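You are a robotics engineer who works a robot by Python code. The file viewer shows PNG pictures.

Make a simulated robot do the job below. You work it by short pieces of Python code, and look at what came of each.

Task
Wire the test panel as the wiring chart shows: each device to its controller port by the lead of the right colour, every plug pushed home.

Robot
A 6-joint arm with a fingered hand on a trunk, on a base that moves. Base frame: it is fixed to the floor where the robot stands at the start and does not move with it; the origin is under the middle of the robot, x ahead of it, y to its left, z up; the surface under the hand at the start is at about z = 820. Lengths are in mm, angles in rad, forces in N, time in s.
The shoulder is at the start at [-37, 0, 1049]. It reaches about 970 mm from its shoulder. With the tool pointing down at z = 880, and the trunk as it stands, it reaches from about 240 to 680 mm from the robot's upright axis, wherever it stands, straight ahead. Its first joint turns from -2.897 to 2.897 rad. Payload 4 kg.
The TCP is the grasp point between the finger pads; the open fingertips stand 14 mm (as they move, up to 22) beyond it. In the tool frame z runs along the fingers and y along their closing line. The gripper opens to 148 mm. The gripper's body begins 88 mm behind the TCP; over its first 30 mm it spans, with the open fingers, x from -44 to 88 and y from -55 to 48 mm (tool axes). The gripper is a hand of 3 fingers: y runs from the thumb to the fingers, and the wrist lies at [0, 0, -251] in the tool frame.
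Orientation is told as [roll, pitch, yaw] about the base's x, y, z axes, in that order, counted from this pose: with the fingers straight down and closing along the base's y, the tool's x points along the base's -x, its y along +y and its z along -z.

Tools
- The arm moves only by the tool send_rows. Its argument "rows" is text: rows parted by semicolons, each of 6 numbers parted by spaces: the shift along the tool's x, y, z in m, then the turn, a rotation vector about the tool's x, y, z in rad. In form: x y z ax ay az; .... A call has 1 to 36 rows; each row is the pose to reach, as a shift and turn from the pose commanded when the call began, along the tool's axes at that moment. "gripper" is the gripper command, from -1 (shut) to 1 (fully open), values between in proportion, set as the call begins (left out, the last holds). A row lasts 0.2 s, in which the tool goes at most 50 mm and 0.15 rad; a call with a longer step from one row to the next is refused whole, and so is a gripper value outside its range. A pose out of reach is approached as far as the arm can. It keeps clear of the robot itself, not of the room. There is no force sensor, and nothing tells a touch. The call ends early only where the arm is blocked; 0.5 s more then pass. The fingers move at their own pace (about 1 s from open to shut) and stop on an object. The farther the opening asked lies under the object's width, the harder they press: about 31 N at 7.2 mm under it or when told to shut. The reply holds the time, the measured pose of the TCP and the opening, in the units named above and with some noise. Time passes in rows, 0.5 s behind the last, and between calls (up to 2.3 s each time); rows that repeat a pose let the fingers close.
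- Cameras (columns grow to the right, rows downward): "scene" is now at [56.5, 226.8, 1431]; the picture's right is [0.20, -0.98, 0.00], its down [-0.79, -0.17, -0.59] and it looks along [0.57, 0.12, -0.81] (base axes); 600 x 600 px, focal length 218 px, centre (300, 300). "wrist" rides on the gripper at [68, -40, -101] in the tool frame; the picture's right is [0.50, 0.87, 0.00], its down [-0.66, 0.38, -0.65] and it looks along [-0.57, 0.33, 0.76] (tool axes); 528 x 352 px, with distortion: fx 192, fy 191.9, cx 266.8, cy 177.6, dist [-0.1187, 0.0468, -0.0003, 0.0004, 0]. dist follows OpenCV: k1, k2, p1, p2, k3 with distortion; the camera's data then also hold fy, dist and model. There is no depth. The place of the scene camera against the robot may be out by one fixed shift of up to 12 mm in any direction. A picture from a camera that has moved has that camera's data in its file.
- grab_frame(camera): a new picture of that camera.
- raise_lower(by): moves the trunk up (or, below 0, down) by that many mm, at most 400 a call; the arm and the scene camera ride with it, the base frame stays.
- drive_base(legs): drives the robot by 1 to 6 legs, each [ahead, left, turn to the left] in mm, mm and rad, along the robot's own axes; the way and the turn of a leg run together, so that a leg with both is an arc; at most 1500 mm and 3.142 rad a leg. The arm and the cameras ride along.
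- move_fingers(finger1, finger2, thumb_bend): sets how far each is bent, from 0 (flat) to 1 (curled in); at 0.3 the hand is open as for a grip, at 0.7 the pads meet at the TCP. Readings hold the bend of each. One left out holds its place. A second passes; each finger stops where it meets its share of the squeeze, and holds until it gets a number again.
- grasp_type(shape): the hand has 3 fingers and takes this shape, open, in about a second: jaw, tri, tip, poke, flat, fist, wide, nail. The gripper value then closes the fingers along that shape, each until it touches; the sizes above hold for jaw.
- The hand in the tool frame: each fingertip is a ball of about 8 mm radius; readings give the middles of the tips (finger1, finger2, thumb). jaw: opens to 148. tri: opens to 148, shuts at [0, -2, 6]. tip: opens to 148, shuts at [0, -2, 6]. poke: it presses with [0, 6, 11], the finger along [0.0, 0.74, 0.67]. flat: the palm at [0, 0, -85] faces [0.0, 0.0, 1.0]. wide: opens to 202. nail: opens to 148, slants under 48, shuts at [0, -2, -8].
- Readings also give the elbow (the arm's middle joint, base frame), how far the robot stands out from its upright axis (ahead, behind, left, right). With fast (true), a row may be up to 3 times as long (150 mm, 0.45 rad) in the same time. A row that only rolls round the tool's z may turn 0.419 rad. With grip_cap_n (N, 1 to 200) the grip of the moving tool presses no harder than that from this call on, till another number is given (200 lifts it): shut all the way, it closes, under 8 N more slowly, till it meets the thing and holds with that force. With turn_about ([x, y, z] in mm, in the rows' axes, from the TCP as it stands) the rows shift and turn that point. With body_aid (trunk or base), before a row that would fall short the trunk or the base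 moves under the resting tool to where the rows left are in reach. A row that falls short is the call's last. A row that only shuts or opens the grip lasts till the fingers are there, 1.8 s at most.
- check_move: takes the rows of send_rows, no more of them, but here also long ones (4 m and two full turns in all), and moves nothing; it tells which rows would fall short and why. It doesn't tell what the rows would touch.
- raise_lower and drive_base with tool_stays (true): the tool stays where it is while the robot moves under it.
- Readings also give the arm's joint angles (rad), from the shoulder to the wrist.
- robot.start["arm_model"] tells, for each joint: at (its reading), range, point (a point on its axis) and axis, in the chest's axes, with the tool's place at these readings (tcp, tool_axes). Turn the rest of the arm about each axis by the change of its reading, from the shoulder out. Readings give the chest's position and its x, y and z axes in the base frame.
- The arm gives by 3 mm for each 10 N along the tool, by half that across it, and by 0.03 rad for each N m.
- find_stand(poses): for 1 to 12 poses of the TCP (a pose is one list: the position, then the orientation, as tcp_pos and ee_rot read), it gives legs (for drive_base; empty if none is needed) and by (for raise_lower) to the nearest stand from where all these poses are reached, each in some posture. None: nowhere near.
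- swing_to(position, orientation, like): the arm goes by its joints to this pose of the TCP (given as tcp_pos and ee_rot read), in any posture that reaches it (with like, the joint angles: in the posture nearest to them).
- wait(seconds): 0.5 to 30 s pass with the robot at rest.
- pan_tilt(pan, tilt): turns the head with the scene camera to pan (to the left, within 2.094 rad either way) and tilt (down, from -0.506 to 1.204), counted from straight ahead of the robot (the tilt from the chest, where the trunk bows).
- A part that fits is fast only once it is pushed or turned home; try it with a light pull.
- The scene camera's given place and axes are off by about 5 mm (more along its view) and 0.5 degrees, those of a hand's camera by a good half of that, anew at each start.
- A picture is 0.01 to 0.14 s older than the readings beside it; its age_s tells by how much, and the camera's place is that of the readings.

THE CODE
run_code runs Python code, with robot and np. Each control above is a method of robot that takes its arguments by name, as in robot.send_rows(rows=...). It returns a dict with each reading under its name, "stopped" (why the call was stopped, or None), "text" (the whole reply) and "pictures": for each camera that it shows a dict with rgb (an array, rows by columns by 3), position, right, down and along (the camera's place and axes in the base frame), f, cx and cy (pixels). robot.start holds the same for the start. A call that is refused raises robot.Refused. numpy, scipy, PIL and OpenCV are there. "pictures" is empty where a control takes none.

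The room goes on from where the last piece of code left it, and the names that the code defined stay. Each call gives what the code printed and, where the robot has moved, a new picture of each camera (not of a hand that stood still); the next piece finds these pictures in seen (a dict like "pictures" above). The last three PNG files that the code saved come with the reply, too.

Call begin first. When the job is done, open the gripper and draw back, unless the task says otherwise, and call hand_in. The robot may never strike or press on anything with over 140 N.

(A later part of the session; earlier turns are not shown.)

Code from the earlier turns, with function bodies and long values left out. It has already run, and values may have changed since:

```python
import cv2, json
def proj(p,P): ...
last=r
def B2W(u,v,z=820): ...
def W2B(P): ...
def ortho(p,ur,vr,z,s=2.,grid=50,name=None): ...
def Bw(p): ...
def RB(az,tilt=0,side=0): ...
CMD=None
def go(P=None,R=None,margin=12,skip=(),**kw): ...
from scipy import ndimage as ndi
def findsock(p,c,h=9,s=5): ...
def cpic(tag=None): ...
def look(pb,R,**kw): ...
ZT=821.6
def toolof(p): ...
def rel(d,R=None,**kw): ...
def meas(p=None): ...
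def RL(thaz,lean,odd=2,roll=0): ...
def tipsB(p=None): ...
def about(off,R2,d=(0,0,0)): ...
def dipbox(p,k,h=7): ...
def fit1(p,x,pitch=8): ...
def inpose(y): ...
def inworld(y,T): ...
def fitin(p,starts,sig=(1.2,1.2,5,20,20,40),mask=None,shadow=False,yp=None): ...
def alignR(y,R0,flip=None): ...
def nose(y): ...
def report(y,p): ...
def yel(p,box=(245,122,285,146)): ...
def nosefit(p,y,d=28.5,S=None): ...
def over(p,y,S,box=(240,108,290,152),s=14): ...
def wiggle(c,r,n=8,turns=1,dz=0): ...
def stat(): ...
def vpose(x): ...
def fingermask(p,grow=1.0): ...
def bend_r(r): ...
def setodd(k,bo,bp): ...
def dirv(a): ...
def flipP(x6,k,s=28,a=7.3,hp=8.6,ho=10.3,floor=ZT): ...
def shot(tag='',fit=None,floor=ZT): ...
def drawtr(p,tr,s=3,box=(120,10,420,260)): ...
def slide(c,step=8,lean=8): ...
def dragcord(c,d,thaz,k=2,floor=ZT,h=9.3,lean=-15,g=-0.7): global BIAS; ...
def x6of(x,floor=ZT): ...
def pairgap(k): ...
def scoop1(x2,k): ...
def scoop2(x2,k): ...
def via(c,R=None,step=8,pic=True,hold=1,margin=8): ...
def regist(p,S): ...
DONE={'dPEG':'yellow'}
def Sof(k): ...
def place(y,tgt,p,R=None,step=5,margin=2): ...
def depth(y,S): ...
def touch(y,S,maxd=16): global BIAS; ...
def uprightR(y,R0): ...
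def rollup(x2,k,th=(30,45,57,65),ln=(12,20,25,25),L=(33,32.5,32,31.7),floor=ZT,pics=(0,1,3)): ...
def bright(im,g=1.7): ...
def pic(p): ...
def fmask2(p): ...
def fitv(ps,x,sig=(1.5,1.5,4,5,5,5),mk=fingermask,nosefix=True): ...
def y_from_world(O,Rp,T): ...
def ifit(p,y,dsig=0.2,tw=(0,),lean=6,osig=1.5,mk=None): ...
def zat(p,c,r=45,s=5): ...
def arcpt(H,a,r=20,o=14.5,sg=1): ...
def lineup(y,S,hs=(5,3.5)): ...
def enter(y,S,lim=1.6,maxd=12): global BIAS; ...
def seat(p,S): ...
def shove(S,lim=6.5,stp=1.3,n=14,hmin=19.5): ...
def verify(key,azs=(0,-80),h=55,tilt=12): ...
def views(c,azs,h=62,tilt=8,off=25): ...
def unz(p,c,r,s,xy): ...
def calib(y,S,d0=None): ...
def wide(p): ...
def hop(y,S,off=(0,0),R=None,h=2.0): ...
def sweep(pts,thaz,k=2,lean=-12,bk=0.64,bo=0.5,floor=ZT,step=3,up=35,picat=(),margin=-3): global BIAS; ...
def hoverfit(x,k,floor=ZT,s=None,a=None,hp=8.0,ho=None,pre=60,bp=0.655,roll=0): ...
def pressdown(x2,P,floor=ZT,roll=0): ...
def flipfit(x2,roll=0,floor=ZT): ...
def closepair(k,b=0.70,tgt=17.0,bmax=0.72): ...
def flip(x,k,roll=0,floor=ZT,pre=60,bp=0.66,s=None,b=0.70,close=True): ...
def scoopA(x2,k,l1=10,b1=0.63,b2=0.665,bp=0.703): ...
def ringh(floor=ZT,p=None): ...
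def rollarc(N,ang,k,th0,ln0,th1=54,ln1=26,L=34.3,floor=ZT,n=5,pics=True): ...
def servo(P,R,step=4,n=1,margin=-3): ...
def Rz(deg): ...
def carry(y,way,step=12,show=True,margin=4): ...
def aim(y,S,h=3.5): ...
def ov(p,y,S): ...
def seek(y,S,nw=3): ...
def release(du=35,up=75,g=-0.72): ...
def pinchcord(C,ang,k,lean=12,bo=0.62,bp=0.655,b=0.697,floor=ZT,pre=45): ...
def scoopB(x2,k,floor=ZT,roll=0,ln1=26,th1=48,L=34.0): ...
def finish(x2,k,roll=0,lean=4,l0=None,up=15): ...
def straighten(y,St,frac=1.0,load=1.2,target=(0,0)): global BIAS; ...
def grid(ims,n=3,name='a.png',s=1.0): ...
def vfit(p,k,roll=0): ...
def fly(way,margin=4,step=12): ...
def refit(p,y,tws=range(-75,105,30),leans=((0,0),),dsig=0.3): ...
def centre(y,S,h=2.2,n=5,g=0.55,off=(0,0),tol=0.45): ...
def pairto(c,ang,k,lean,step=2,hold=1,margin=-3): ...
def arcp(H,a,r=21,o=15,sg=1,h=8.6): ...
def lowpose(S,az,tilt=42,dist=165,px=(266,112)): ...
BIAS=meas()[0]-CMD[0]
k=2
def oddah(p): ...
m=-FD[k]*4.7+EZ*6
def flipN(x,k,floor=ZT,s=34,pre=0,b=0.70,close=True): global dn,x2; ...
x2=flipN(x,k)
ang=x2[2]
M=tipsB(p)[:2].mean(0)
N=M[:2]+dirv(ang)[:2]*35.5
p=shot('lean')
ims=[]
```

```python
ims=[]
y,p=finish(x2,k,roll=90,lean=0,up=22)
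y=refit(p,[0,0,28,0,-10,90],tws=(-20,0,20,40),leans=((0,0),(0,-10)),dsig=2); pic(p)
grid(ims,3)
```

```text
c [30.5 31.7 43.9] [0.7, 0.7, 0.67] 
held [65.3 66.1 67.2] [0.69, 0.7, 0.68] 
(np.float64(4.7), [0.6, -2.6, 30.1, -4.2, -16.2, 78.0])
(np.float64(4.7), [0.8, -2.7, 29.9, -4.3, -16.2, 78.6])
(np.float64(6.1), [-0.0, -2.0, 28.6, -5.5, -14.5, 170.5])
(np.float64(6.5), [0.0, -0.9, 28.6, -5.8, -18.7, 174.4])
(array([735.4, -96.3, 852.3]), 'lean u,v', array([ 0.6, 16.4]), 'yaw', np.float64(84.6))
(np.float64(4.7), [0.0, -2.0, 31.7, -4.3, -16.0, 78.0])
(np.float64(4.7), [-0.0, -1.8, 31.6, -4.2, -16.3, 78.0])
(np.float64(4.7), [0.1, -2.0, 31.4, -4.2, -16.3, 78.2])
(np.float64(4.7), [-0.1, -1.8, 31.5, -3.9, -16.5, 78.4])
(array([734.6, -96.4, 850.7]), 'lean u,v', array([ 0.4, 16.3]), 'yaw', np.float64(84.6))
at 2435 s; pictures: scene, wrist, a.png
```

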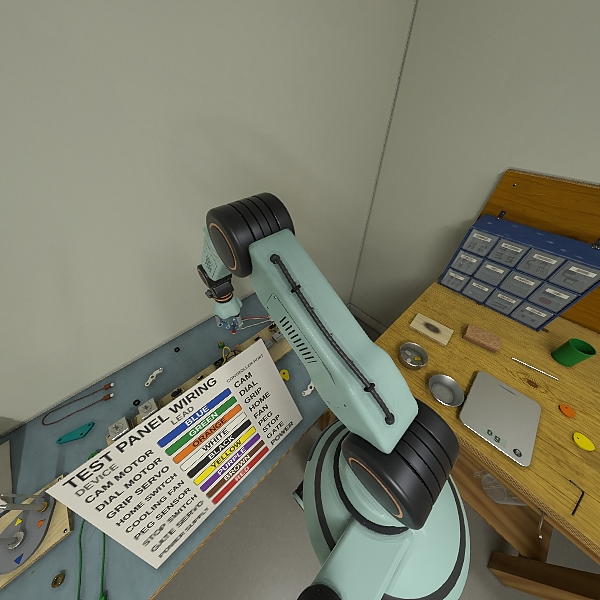

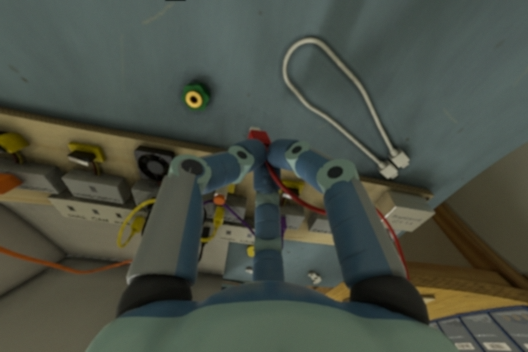

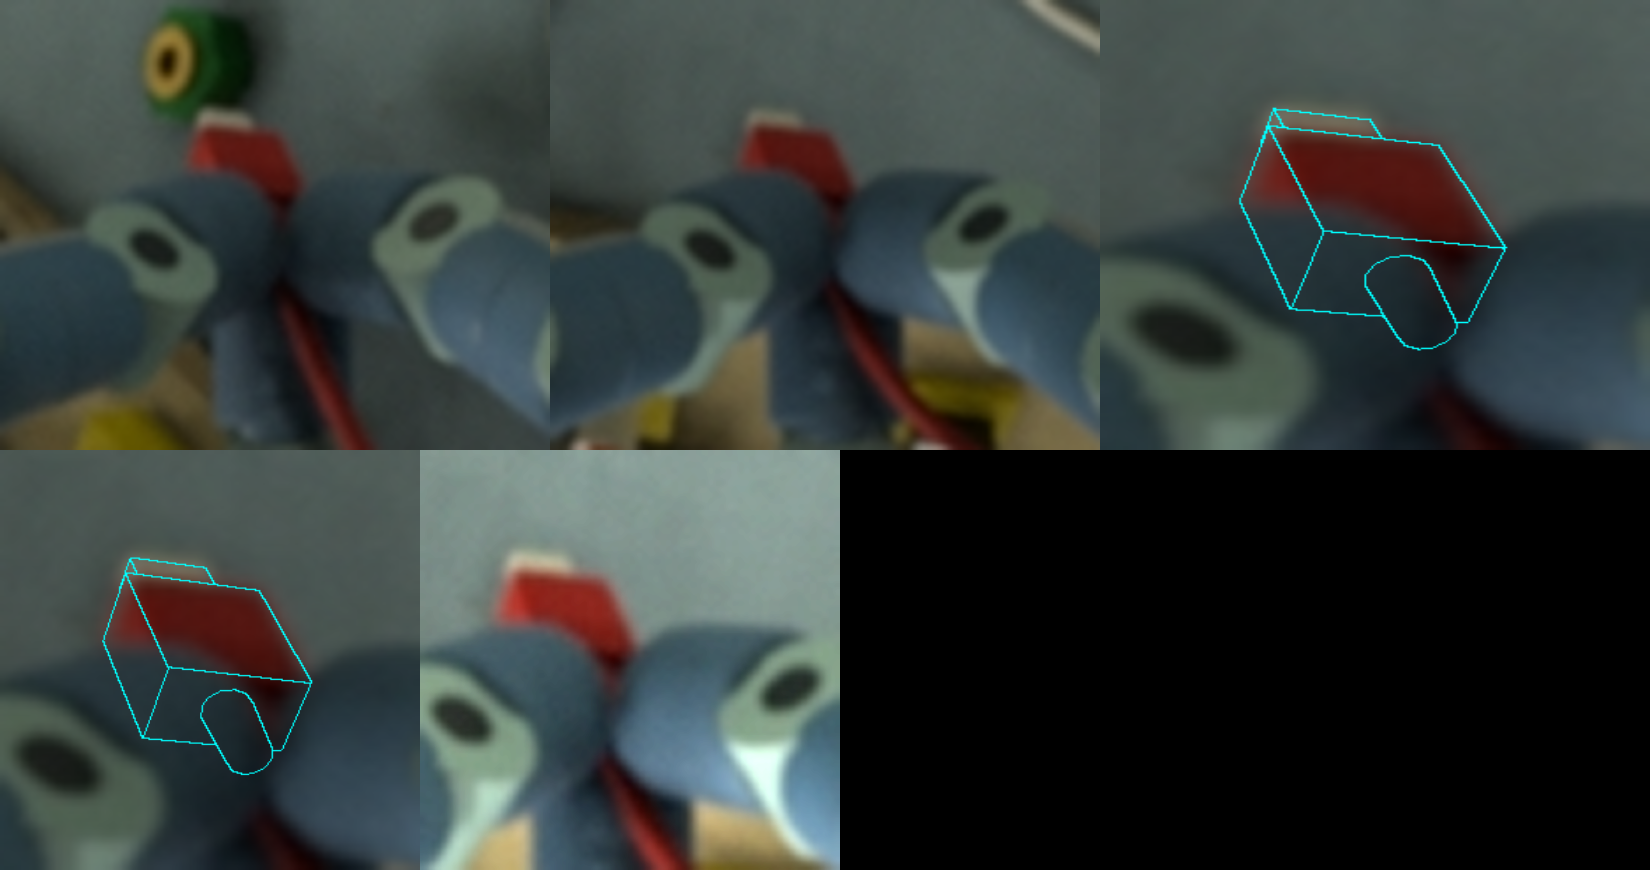

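```python
ims=[]
St=np.array([735.,-100,ZT])
y,p=calib(y,St)
y,p=straighten(y,St,target=(7,7))
y=refit(p,y,tws=(-10,0,10),dsig=1.0)
grid(ims,4)
```

```text
fit [  0.   -2.   31.7  -4.3 -16.   78. ] 4.5 [734.6 -96.4 850.7] lean u,v [ 0.4 16.3] yaw 84.6
fit [  0.5  -2.5  31.8  -5.5 -15.4  75.8] 4.7 [ 735.2 -101.7  834. ] lean u,v [-1.5 -0.3] yaw 86.8
fit [  0.5  -2.6  31.8  -5.7 -15.   75.3] 4.3 [734.  -99.7 828. ] lean u,v [-0.3 -0.2] yaw 87.2
touch [(np.float64(3.2), np.float64(-1.5)), (np.float64(2.0), np.float64(-1.1)), (np.float64(0.4), np.float64(-1.1)), (np.float64(-1.6), np.float64(-1.5)), (np.float64(-2.9), np.float64(-1.2)), (np.float64(-2.7), np.float64(0.6)), (np.float64(-3.2), np.float64(1.7)), (np.float64(-4.0), np.float64(2.5))] d 28.1
fit [  1.6  -3.6  28.1  -5.6 -17.1  76.9] 4.9 [735.5 -97.5 824.8] lean u,v [0.2 1.7] yaw 85.7
fit [ 1.7 -3.6 28.1  5.5  7.1 78.2] 5.5 [735.8 -98.2 821.9] lean u,v [-1.2  0.3] yaw 85.2
fit [  2.   -3.2  28.1  -4.3 -11.4  79.6] 4.7 [732.5 -86.7 829.6] lean u,v [-5.2 20.3] yaw 81.9
(np.float64(4.6), [1.0, -1.8, 29.2, -2.9, -13.6, 80.5])
(np.float64(4.6), [1.0, -1.8, 29.1, -2.9, -13.6, 80.6])
(np.float64(4.7), [1.1, -1.3, 29.1, -2.9, -15.0, 80.4])
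(array([732.4, -86.4, 828.9]), 'lean u,v', array([-3.2, 21.9]), 'yaw', np.float64(80.9))
at 2448 s; pictures: scene, wrist, a.png
```

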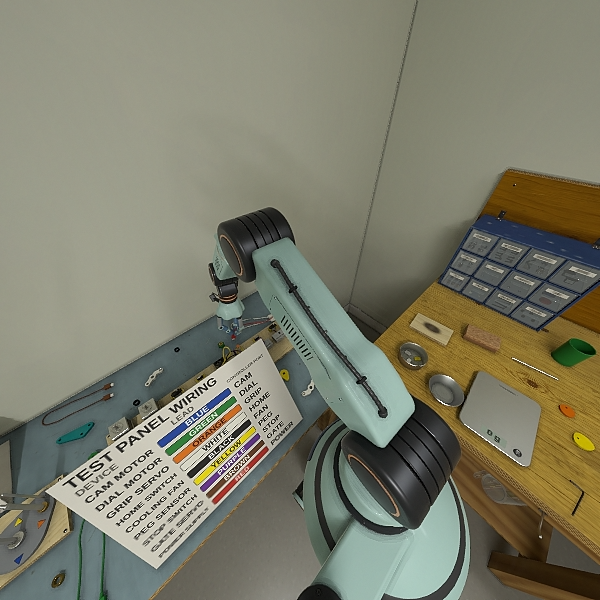

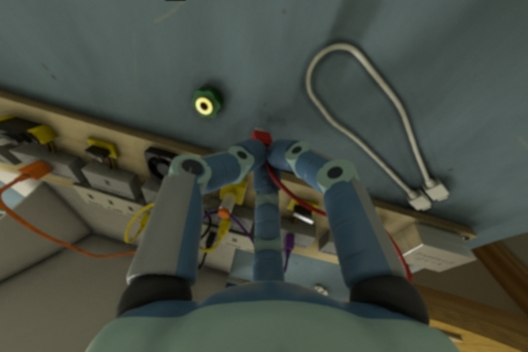

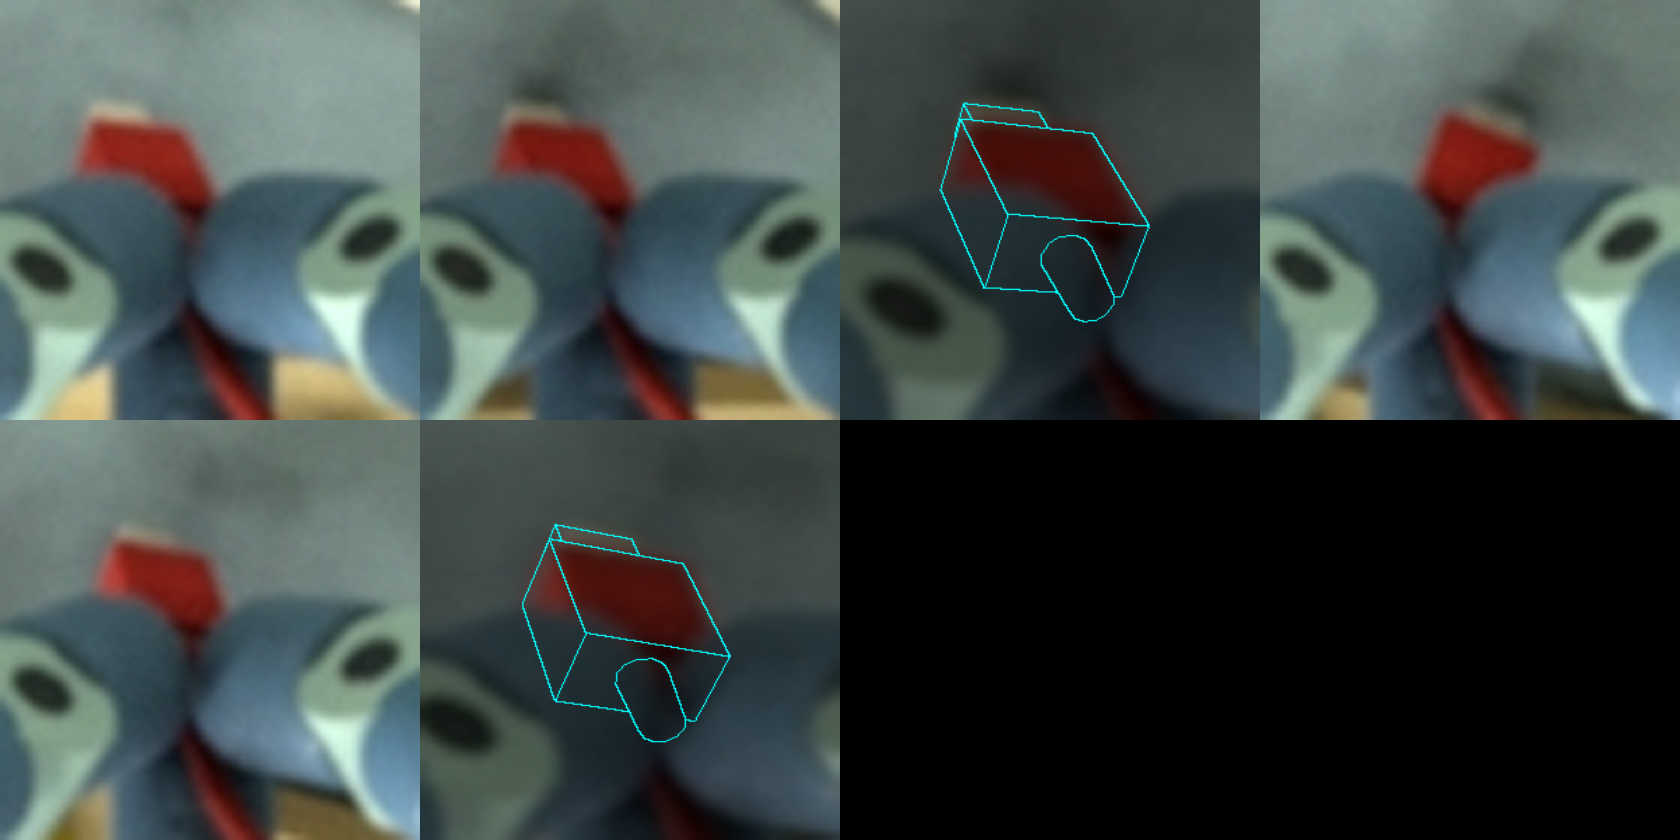

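```python
ims=[]
def seatring(y,St,target=(4,2),lim=5.0):
    global BIAS
    p=place(y,St+[0,0,5],cpic(),uprightR(y,CMD[1])); y,im=ifit(p,y)
    BIAS=meas()[0]-CMD[0]; n,er,p=depth(y,St); rel([0,0,-n[2]-1.5],step=2,hold=1,show=False)
    y2=y.copy(); y2[3:5]=target; P0,R0=CMD; R2=uprightR(y2,R0)
    go(*about(np.array([y[0],y[1],6.]),R2),astep=0.05,step=3,hold=2,show=False,margin=1); p=cpic(); pic(p); ya,im=ifit(p,y2,lean=15)
    log=[]
    for i in range(8):
        rel([0,0,-1.3],hold=1,show=False); n,er,p=depth(ya,St); log.append((round(n[2],1),round(er[2],1)))
        if er[2]>lim or ya[2]+n[2]<23.5: break
    print(log); pic(p); ya[2]+=n[2]+0.2*er[2]
    rel([0,0,er[2]+7],step=3,hold=2,show=False); p=cpic(); pic(p); return ifit(p,ya,lean=15,dsig=1.0,tw=(0,-15,15))[0],p
y,p=seatring(y,St)
grid(ims,4)
```

```text
fit [  1.4  -2.5  29.2  -4.4 -12.5  79.6] 4.7 [736.7 -99.8 826.8] lean u,v [-1.7 -0.6] yaw 82.8
fit [ 1.7 -2.1 29.2  0.6  2.  77.8] 5.5 [734.1 -98.8 820.7] lean u,v [-3.1  0.8] yaw 85.6
[(np.float64(-1.2), np.float64(1.6)), (np.float64(-1.6), np.float64(2.4)), (np.float64(-1.6), np.float64(3.8)), (np.float64(-2.0), np.float64(4.7)), (np.float64(-3.2), np.float64(4.8)), (np.float64(-3.5), np.float64(5.8))]
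fit [ 2.  -2.9 27.1 -1.6 -4.9 84.2] 4.6 [733.7 -93.6 828.5] lean u,v [-3.2  8. ] yaw 78.8
at 2458 s; pictures: scene, wrist, a.png
```

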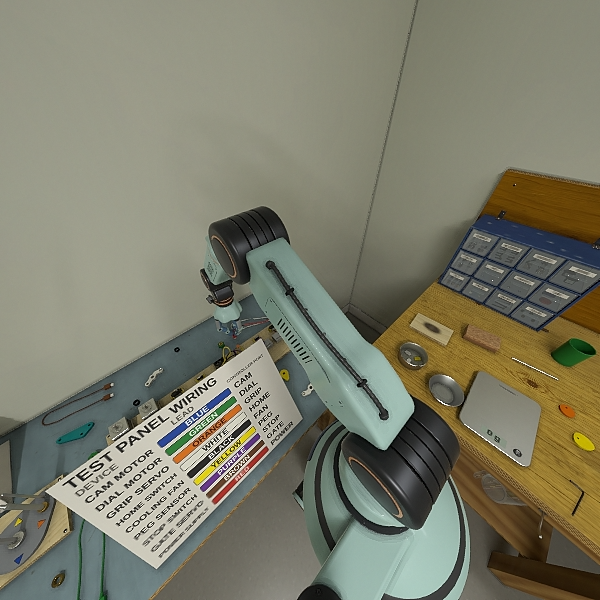

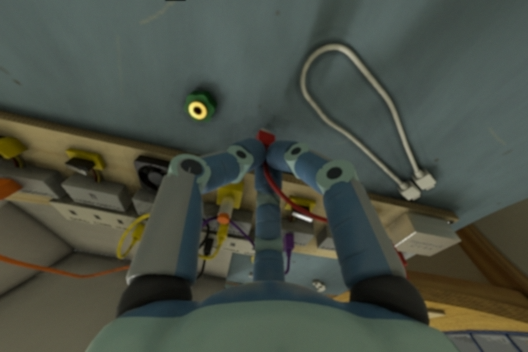

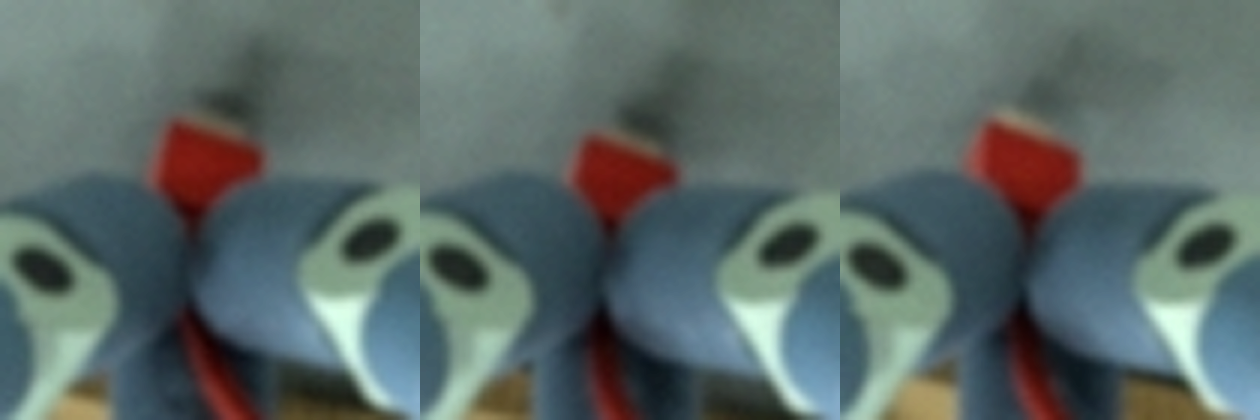

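```python
ims=[]
p=fly([((730,-115,935),-150),((680,-125,955),-110),((610,-115,950),-72),((578,-105,915),-69)])
y,im=ifit(p,y); 
grid(ims,2)
```

```text
fit [ 3.2 -4.1 27.2 -4.7 -2.2 82.6] 5.5 [ 572.1 -107.2  876.3] lean u,v [-3.  -4.4] yaw -1.8
at 2465 s; pictures: scene, wrist, a.png
```

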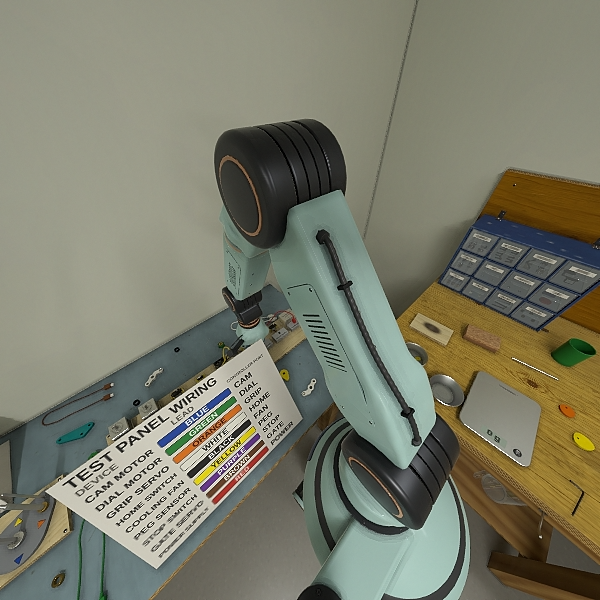

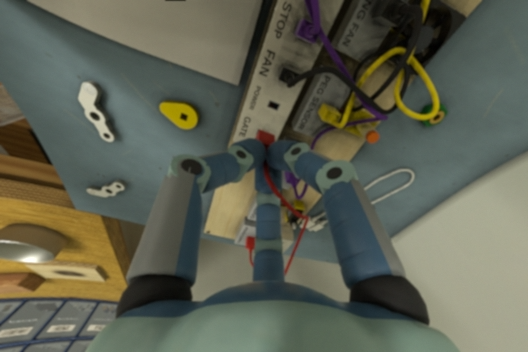

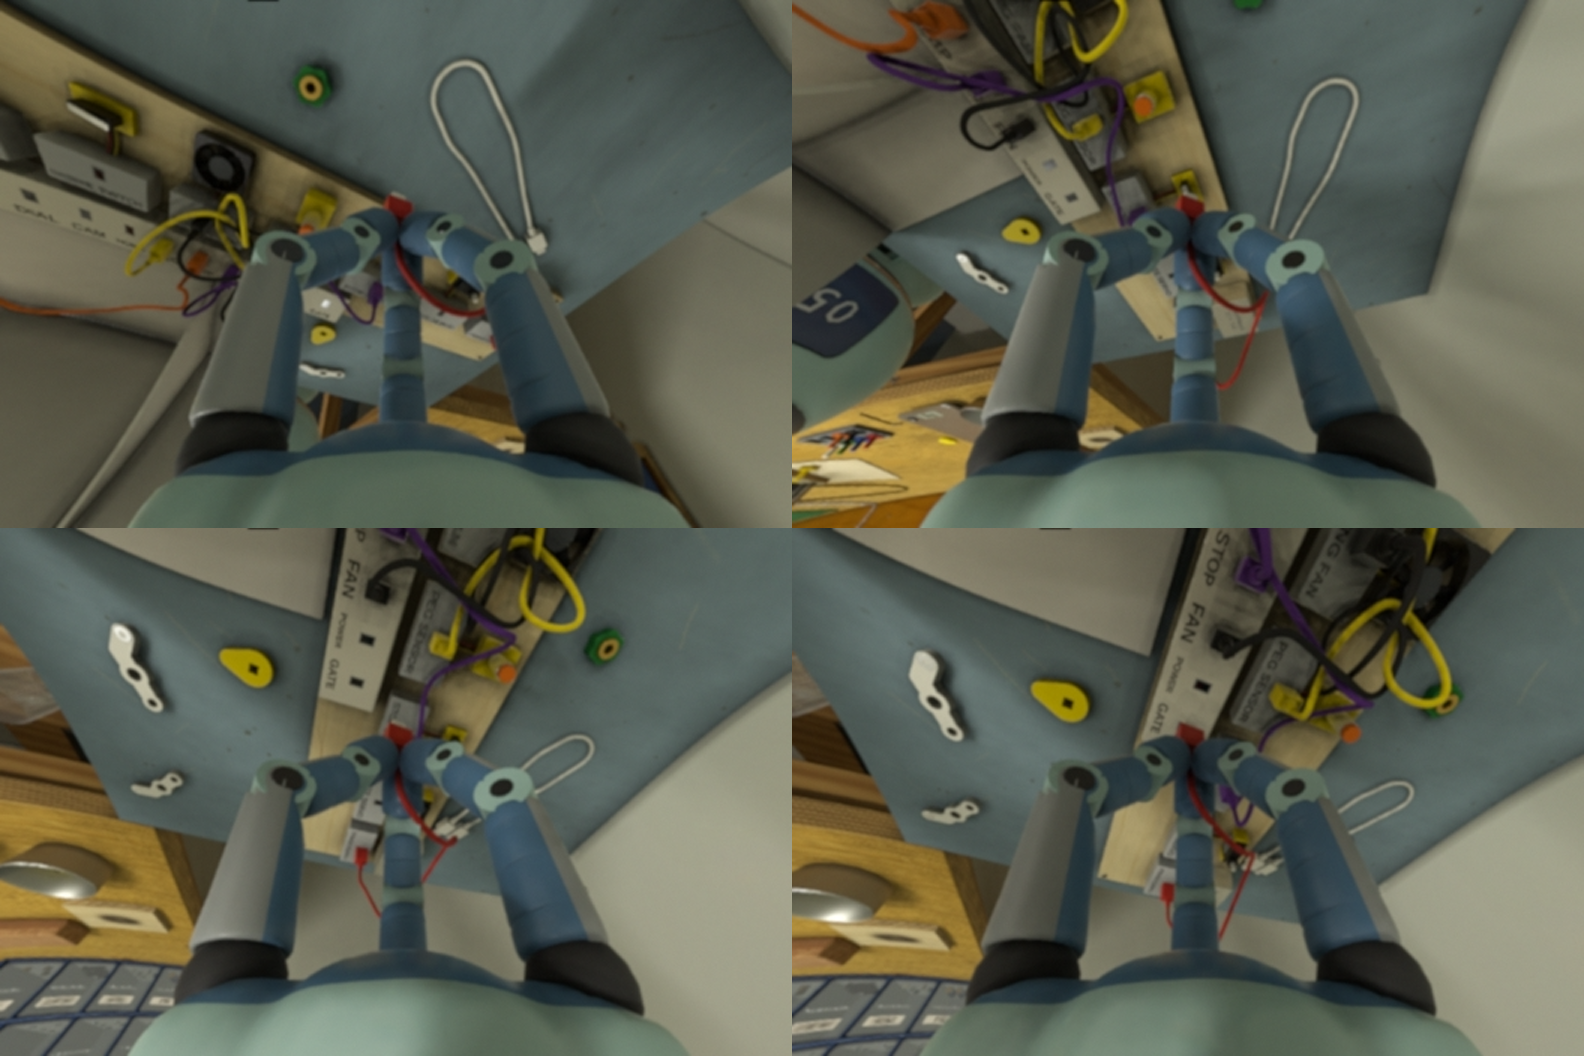

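```python
ims=[]
c0=np.mean(last['fingertips'],0); print(np.round(c0,1),np.round(last['fingertips'],1))
St=np.array([575.,-105,852.6]); S=Sof('cPOWER')
y=np.array([0.7,-1.5,27.5,0,-5,83.]); 
p=place(y,St+[0,0,8],p); y,im=ifit(p,y,osig=0.6,lean=10); ims.append(cv2.resize(im[:,:im.shape[1]//2],(420,420)))
p=place(y,St+[0,0,6],p); y=touch(y,St); p=cpic(); y,im=ifit(p,y,osig=0.4,lean=10); ims.append(cv2.resize(im[:,:im.shape[1]//2],(420,420)))
p=place(y,S+[0,0,6],p); o,p=aim(y,S); ov(p,y,S+o)
grid(ims,3)
```

```text
[-0.2 -1.6  6.6] [[  6.3   3.6   7.9]
 [ -6.5   3.7   6.5]
 [ -0.3 -12.2   5.5]]
fit [ 0.9 -2.  27.6  0.2 -6.  84.4] 6.1 [ 573.5 -103.4  860.3] lean u,v [-0.8  0.2] yaw -1.2
touch [(np.float64(3.8), np.float64(-0.9)), (np.float64(2.6), np.float64(-0.5)), (np.float64(2.0), np.float64(0.4)), (np.float64(0.1), np.float64(0.2)), (np.float64(0.2), np.float64(1.9)), (np.float64(-1.4), np.float64(1.9)), (np.float64(-1.4), np.float64(3.4))] d 26.5
fit [ 1.  -2.2 26.6  0.2 -7.8 84.4] 5.8 [ 573.7 -105.   856.3] lean u,v [-1.9 -0.1] yaw 0.1
aim resid [-0.1  0.9  0. ] o [0. 0. 0.] 0
at 2477 s; pictures: scene, wrist, a.png
```

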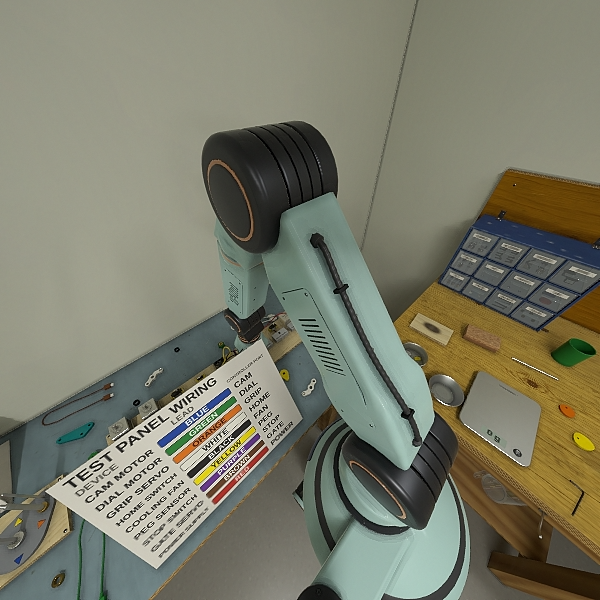

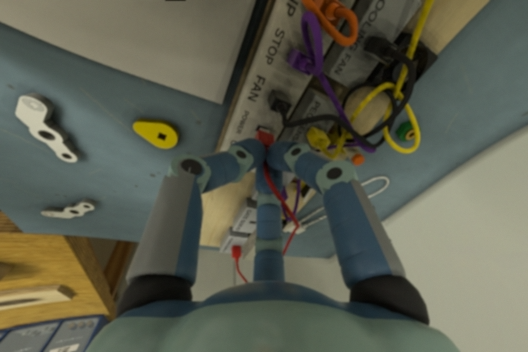

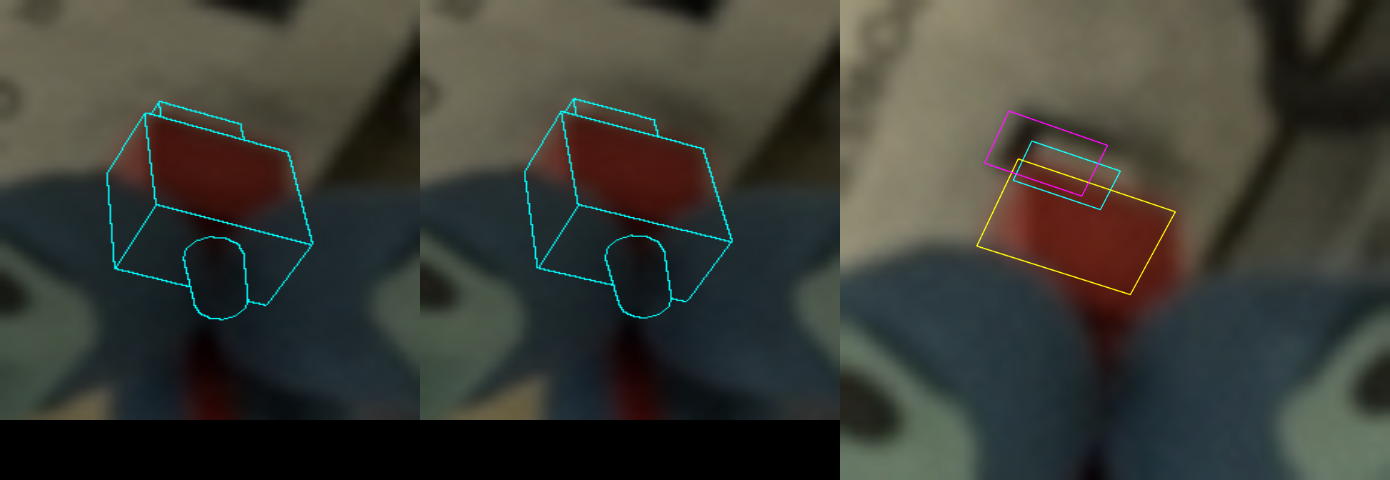

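```python
def tpatch(p,S,y=None,s=4,ur=(-26,9),vr=(-24,24)):
    us=np.arange(*ur,1/s); vs=np.arange(*vr,1/s); Vv,U=np.meshgrid(vs,us)
    q=proj(p,B2W(U.ravel()+S[0],Vv.ravel()+S[1],852.6)); mx=q[:,0].reshape(U.shape).astype(np.float32); my=q[:,1].reshape(U.shape).astype(np.float32)
    rgb=p['rgb'].astype(np.float32); b=cv2.GaussianBlur(rgb,(0,0),1.0)+8; sat=(b.max(2)-b.min(2))/b.max(2)
    m=fingermask(p,3).astype(bool)&(sat<0.42); m[290:]=False
    if y is not None:
        O,Rp=inworld(y,toolof(p)); X=np.array([O+Rp@[a,b_*8.5,c*6] for a in (10,-26) for b_ in (1,-1) for c in (1,-1)])
        mm=np.zeros(m.shape,np.uint8); cv2.fillConvexPoly(mm,cv2.convexHull(proj(p,X).astype(np.int32)),1); m&=~mm.astype(bool)
    m=ndi.binary_erosion(m,iterations=1)
    g=np.log(cv2.remap(rgb.mean(2),mx,my,cv2.INTER_CUBIC).clip(5)); M=cv2.remap(m.astype(np.float32),mx,my,cv2.INTER_LINEAR)>0.99
    Mf=M.astype(np.float32); lp=cv2.GaussianBlur(g*Mf,(0,0),2.2*s)/(cv2.GaussianBlur(Mf,(0,0),2.2*s)+1e-3)
    return cv2.GaussianBlur(np.clip(g-lp,-0.45,0.3)*Mf,(0,0),1.2),M
def mkref(p,S,y=None):
    global REF
    r=findsock(p,S,h=6.5)
    if r is None: print('no slot'); return None
    REF=(S.copy(),r[0]-S,*tpatch(p,S,y)); print('ref slot',np.round(r[0]-S,1),np.round(r[2],1)); return r[0]-S
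def regt(p,y,s=4,rng=3.5):
    S,o0,g0,M0=REF; g,M=tpatch(p,S,y); n=int(rng*s); H,W=g.shape; sc=np.zeros((2*n+1,2*n+1))
    a=g0[n:H-n,n:W-n]; Ma=M0[n:H-n,n:W-n]
    for i in range(2*n+1):
        for j in range(2*n+1):
            b=g[i:H-2*n+i,j:W-2*n+j]; mm=Ma&M[i:H-2*n+i,j:W-2*n+j]; aa=a[mm]; bb=b[mm]; sc[i,j]=(aa*bb).sum()/np.sqrt((aa*aa).sum()*(bb*bb).sum()+1e-9)
    i,j=np.unravel_index(sc.argmax(),sc.shape); return o0+np.array([(i-n)/s,(j-n)/s,0]),sc.max()
def centre2(y,S,h=2.2,n=5,g=0.7,off=(0,0),tol=0.35):
    for i in range(n):
        p=cpic(); o,q=regt(p,y); Pt,Rt=toolof(p); nn=W2B(Pt+Rt@nose(y))-S-o; nn[2]=(W2B(meas(p)[0]+Rt@nose(y))-S)[2]; d=np.array([off[0],off[1],h])-nn
        print('c2',np.round(nn,1),np.round(o[:2],1),round(q,2),end='; ')
        if np.abs(d[:2]).max()<tol and abs(d[2])<1 or i==n-1: break
        rel(Bw(d*g),hold=2,show=False)
    print(); return o,p
ims=[]
p=place(y,S+[0,-12,6],p); mkref(p,S,y); ims.append(cv2.resize(np.dstack([np.clip(128+REF[2]*250,0,255).astype(np.uint8)]*3),None,fx=3,fy=3))
p=place(y,S+REF[1]+[0,0,4.5],p); o,p=centre2(y,S,h=2.8); ov(p,y,S+o); g,M=tpatch(p,S,y); ims.append(cv2.resize(np.dstack([np.clip(128+g*250,0,255).astype(np.uint8)]*3),None,fx=3,fy=3))
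grid(ims,3)
```

```text
ref slot [-0.  -1.3  0. ] [8.5 5. ]
c2 [-0.3  2.   5.5] [-1.  -0.5] 0.75; c2 [-0.1  0.3  3.5] [ 0.5 -0.3] 0.76;
at 2480 s; pictures: scene, wrist, a.png
```

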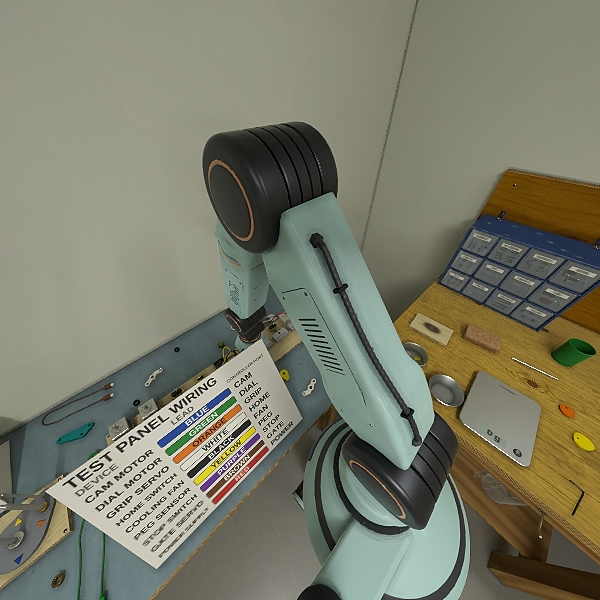

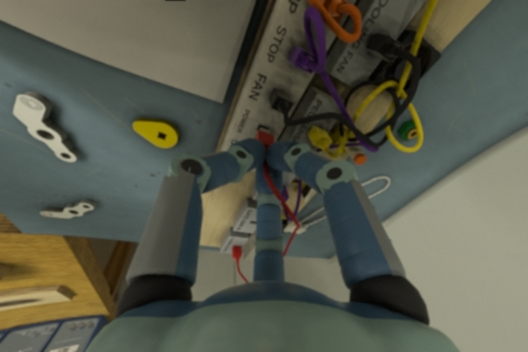

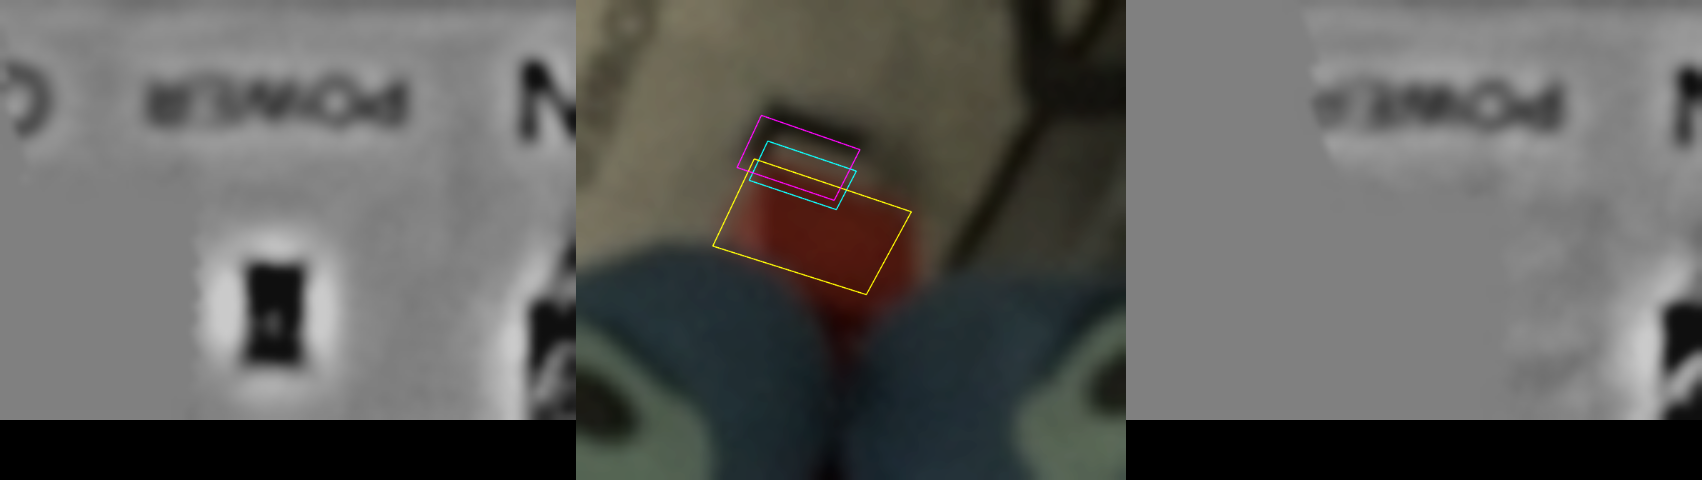

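```python
tpatch.__defaults__=(None,4,(-29,-6),(-27,27))
ims=[]
p=place(y,S+[0,-12,5],p); mkref(p,S,y)
p=place(y,S+REF[1]+[0,0,4.5],p); o,p=centre2(y,S,h=2.6); ov(p,y,S+o)
grid(ims,3)
```

```text
ref slot [0.2 0.3 0. ] [8.4 5. ]
c2 [-0.1 -1.6  4. ] [1.2 0.5] 0.96; c2 [-0.4 -0.1  3.2] [0.4 0.5] 0.97; c2 [-0.4  0.3  2.9] [-0.8 -1.7] 0.96; c2 [ 0.3 -0.2  2.8] [ 0.7 -1. ] 0.97;
at 2485 s; pictures: scene, wrist, a.png
```

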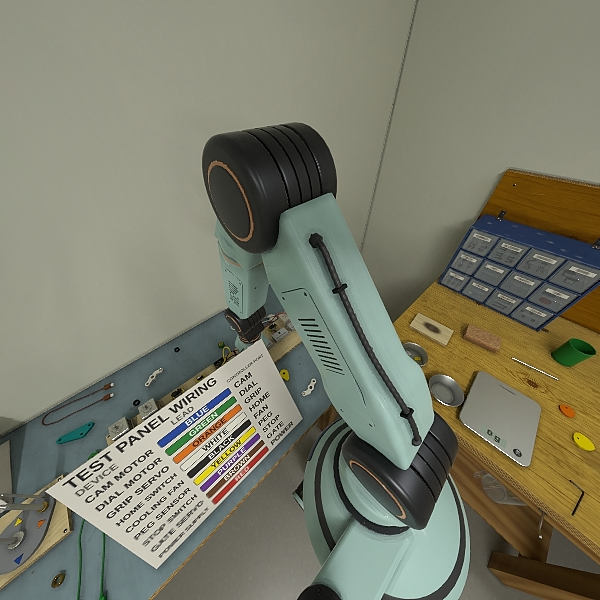

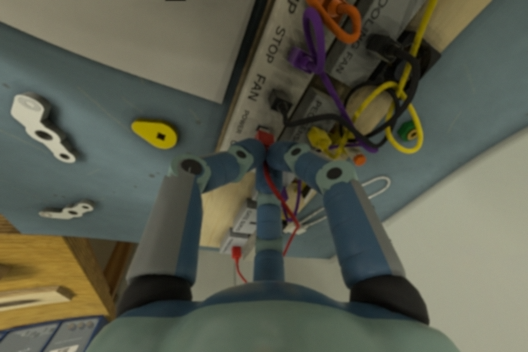

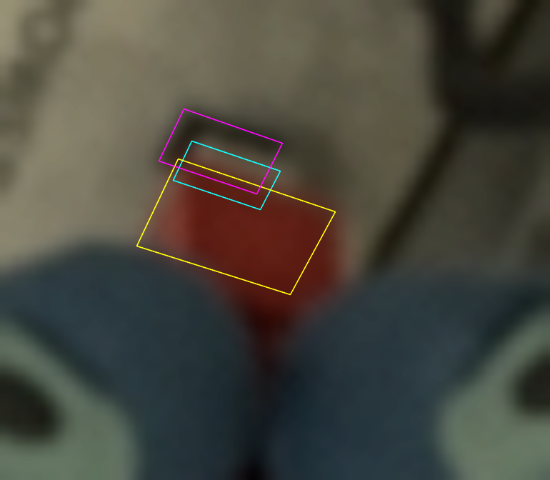

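```python
ims=[]
def state(y,S):
    n,er,p=depth(y,S); o,q=regt(p,y); Pt,Rt=toolof(p); n[:2]=(W2B(Pt+Rt@nose(y))-S-o)[:2]; print('state',np.round(n,1),np.round(er,1),round(q,2)); ov(p,y,S+o); return n,er,p
o,p=centre2(y,S,h=2.2,off=(-0.6,-0.3),n=3)
n,er,p=enter(y,S,lim=1.8); n,er,p=state(y,S)
grid(ims,3)
```

```text
c2 [ 0.3 -0.2  2.8] [ 0.7 -1. ] 0.97; c2 [-0.3  0.1  2.5] [0.4 0.8] 0.97; c2 [-0.3  0.1  2.5] [0.4 0.8] 0.97; 
enter [(1.6, 0.6), (0.9, 1.3), (-0.6, 1.4), (-0.8, 2.7)] xy [-0.4  0.5]
state [-0.9  0.3 -0.8] [-0.9  0.3  2.7] 0.97
at 2489 s; pictures: scene, wrist, a.png
```

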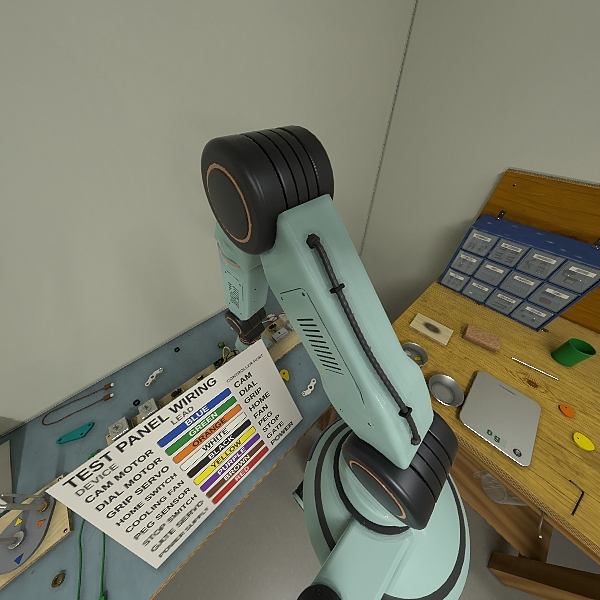

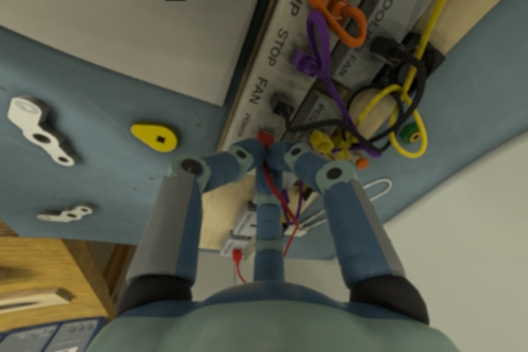

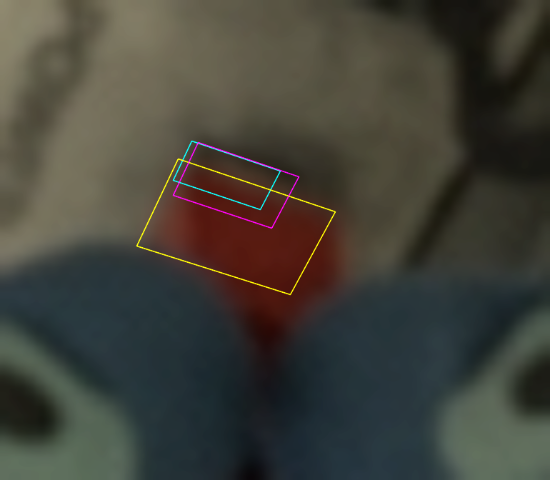

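```python
ims=[]
rel(Bw([0.5,-0.2,0.6]),hold=0,show=False)
for i in range(3):
    n,er,p=depth(y,S); wiggle((0,0),1.7,n=6,dz=-0.8 if er[2]<2.2 else 0); n,er,p=state(y,S)
    if n[2]<-2.4: break
grid(ims,3)
```

```text
state [ 0.6 -0.1 -1.8] [0.4 0.2 1.9] 0.98
state [ 0.4 -0.7 -3.1] [-0.3 -0.3  1.4] 0.97
at 2492 s; pictures: scene, wrist, a.png
```

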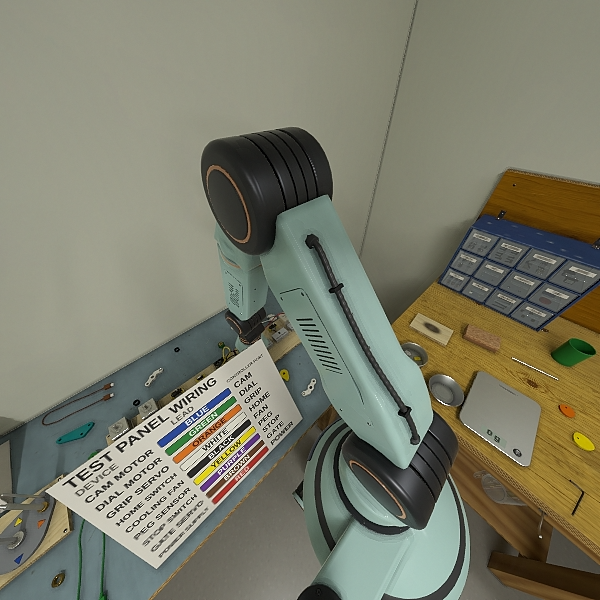

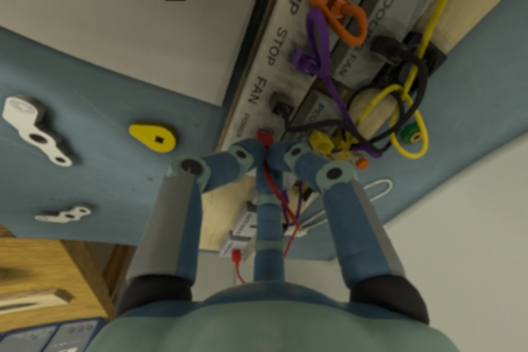

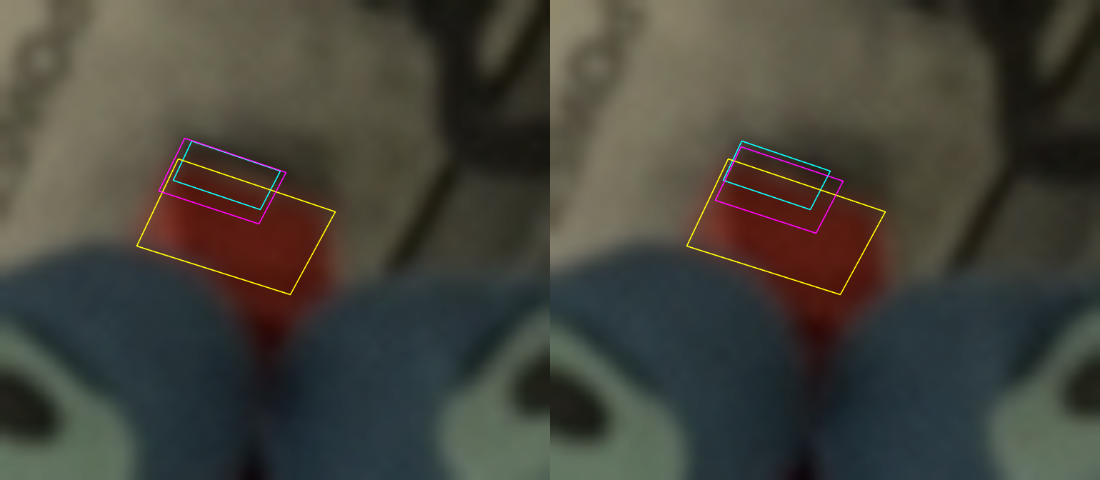

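```python
ims=[]
def seat2(p,S,y):
    o,q=regt(p,y); x,e,im=fitv([p],[*(S+o)[:2],S[2]+3,0,0,0],sig=(.3,.3,5,3,3,3),mk=fmask2)
    print('shoulder h %.1f'%(x[2]-S[2]),'off',np.round(x[:2]-(S+o)[:2],1),'ang',np.round(x[3:],1),'e %.1f'%e,'ring h %.1f'%(tipsB(p)[:,2].mean()-S[2]),round(q,2)); im=im[0]; ims.append(cv2.resize(im[:,:im.shape[1]//2],(420,420))); return x
h,er,p=shove(S,n=16,lim=6.8); x=seat2(p,S,y); pic(p)
grid(ims,4)
```

```text
shove [(31.5, 2.2), (30.6, 2.7), (29.5, 2.8), (29.5, 4.1), (26.2, 2.1), (25.7, 2.9), (25.4, 3.9), (25.4, 5.2), (25.1, 6.2), (24.5, 6.9)] er [0.3 1.8 6.9]
shoulder h 0.3 off [0.1 0.1] ang [ 1.6  0.6 -1.4] e 4.8 ring h 24.1 0.96
at 2497 s; pictures: scene, wrist, a.png
```

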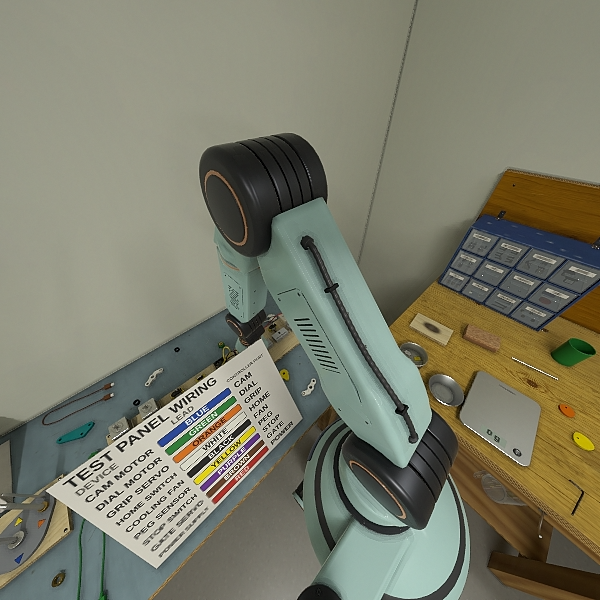

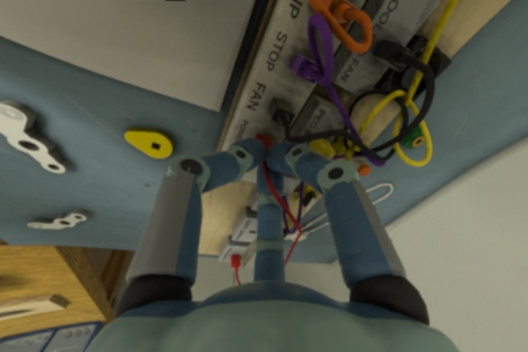

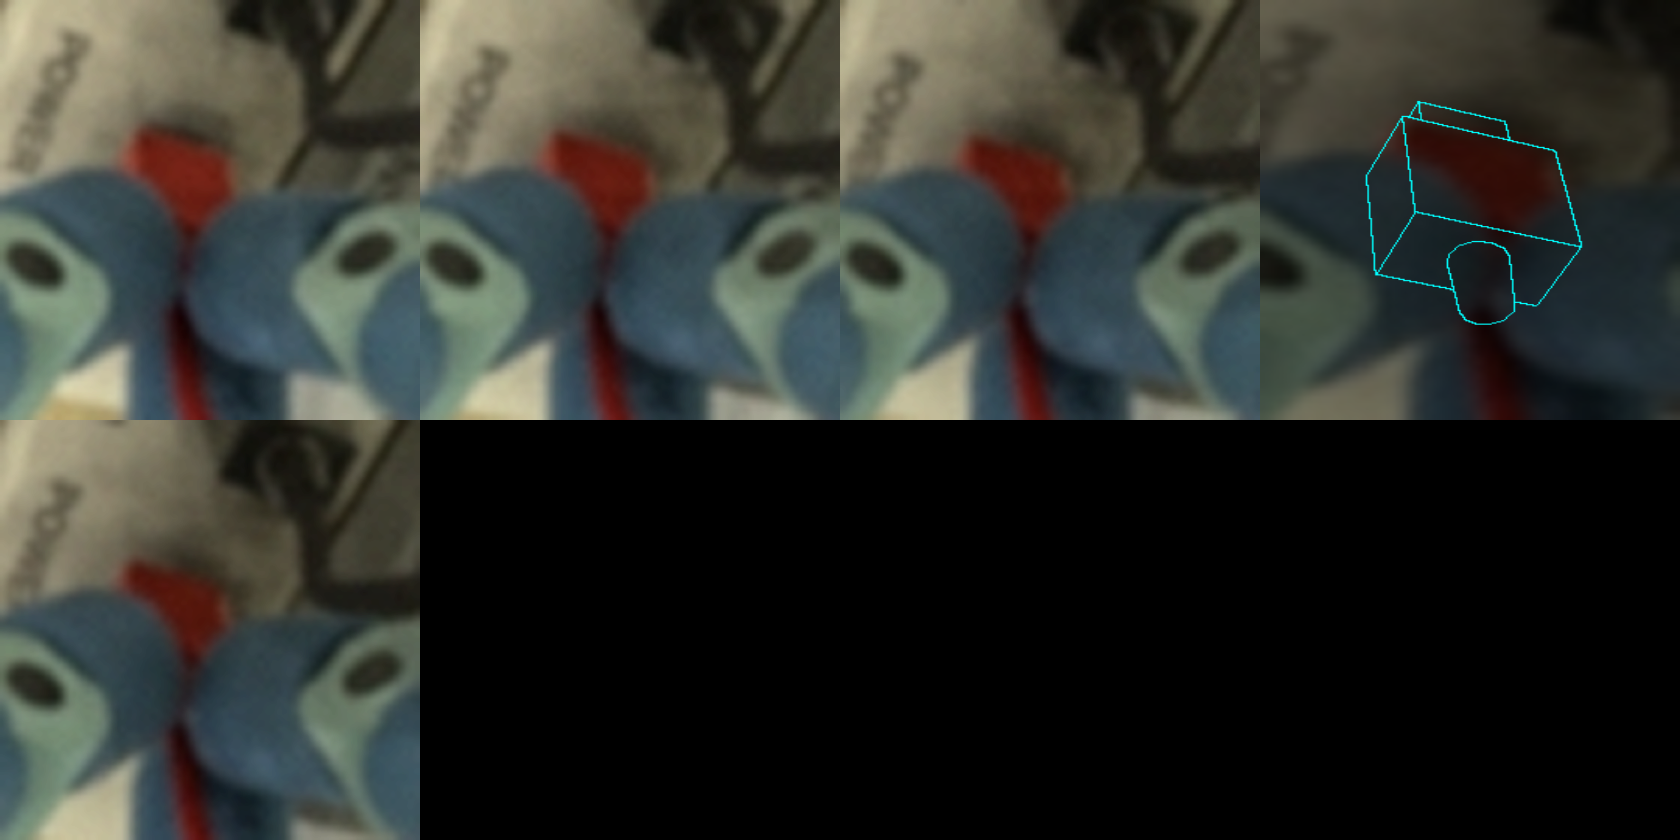

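```python
ims=[]
DONE['cPOWER']='red'
release(du=0,up=85)
pa=look(np.array([640,-150,1010.]),RB(-90,0),margin=5); wide(pa)
pb=look(np.array([760,-230,930.]),RB(-100,5),margin=5); ims.append(bright(ortho(pb,(670,850),(-320,-90),825,s=3,grid=20),1.3))
grid(ims,2)
```

```text
at 2506 s; pictures: scene, wrist, a.png
```

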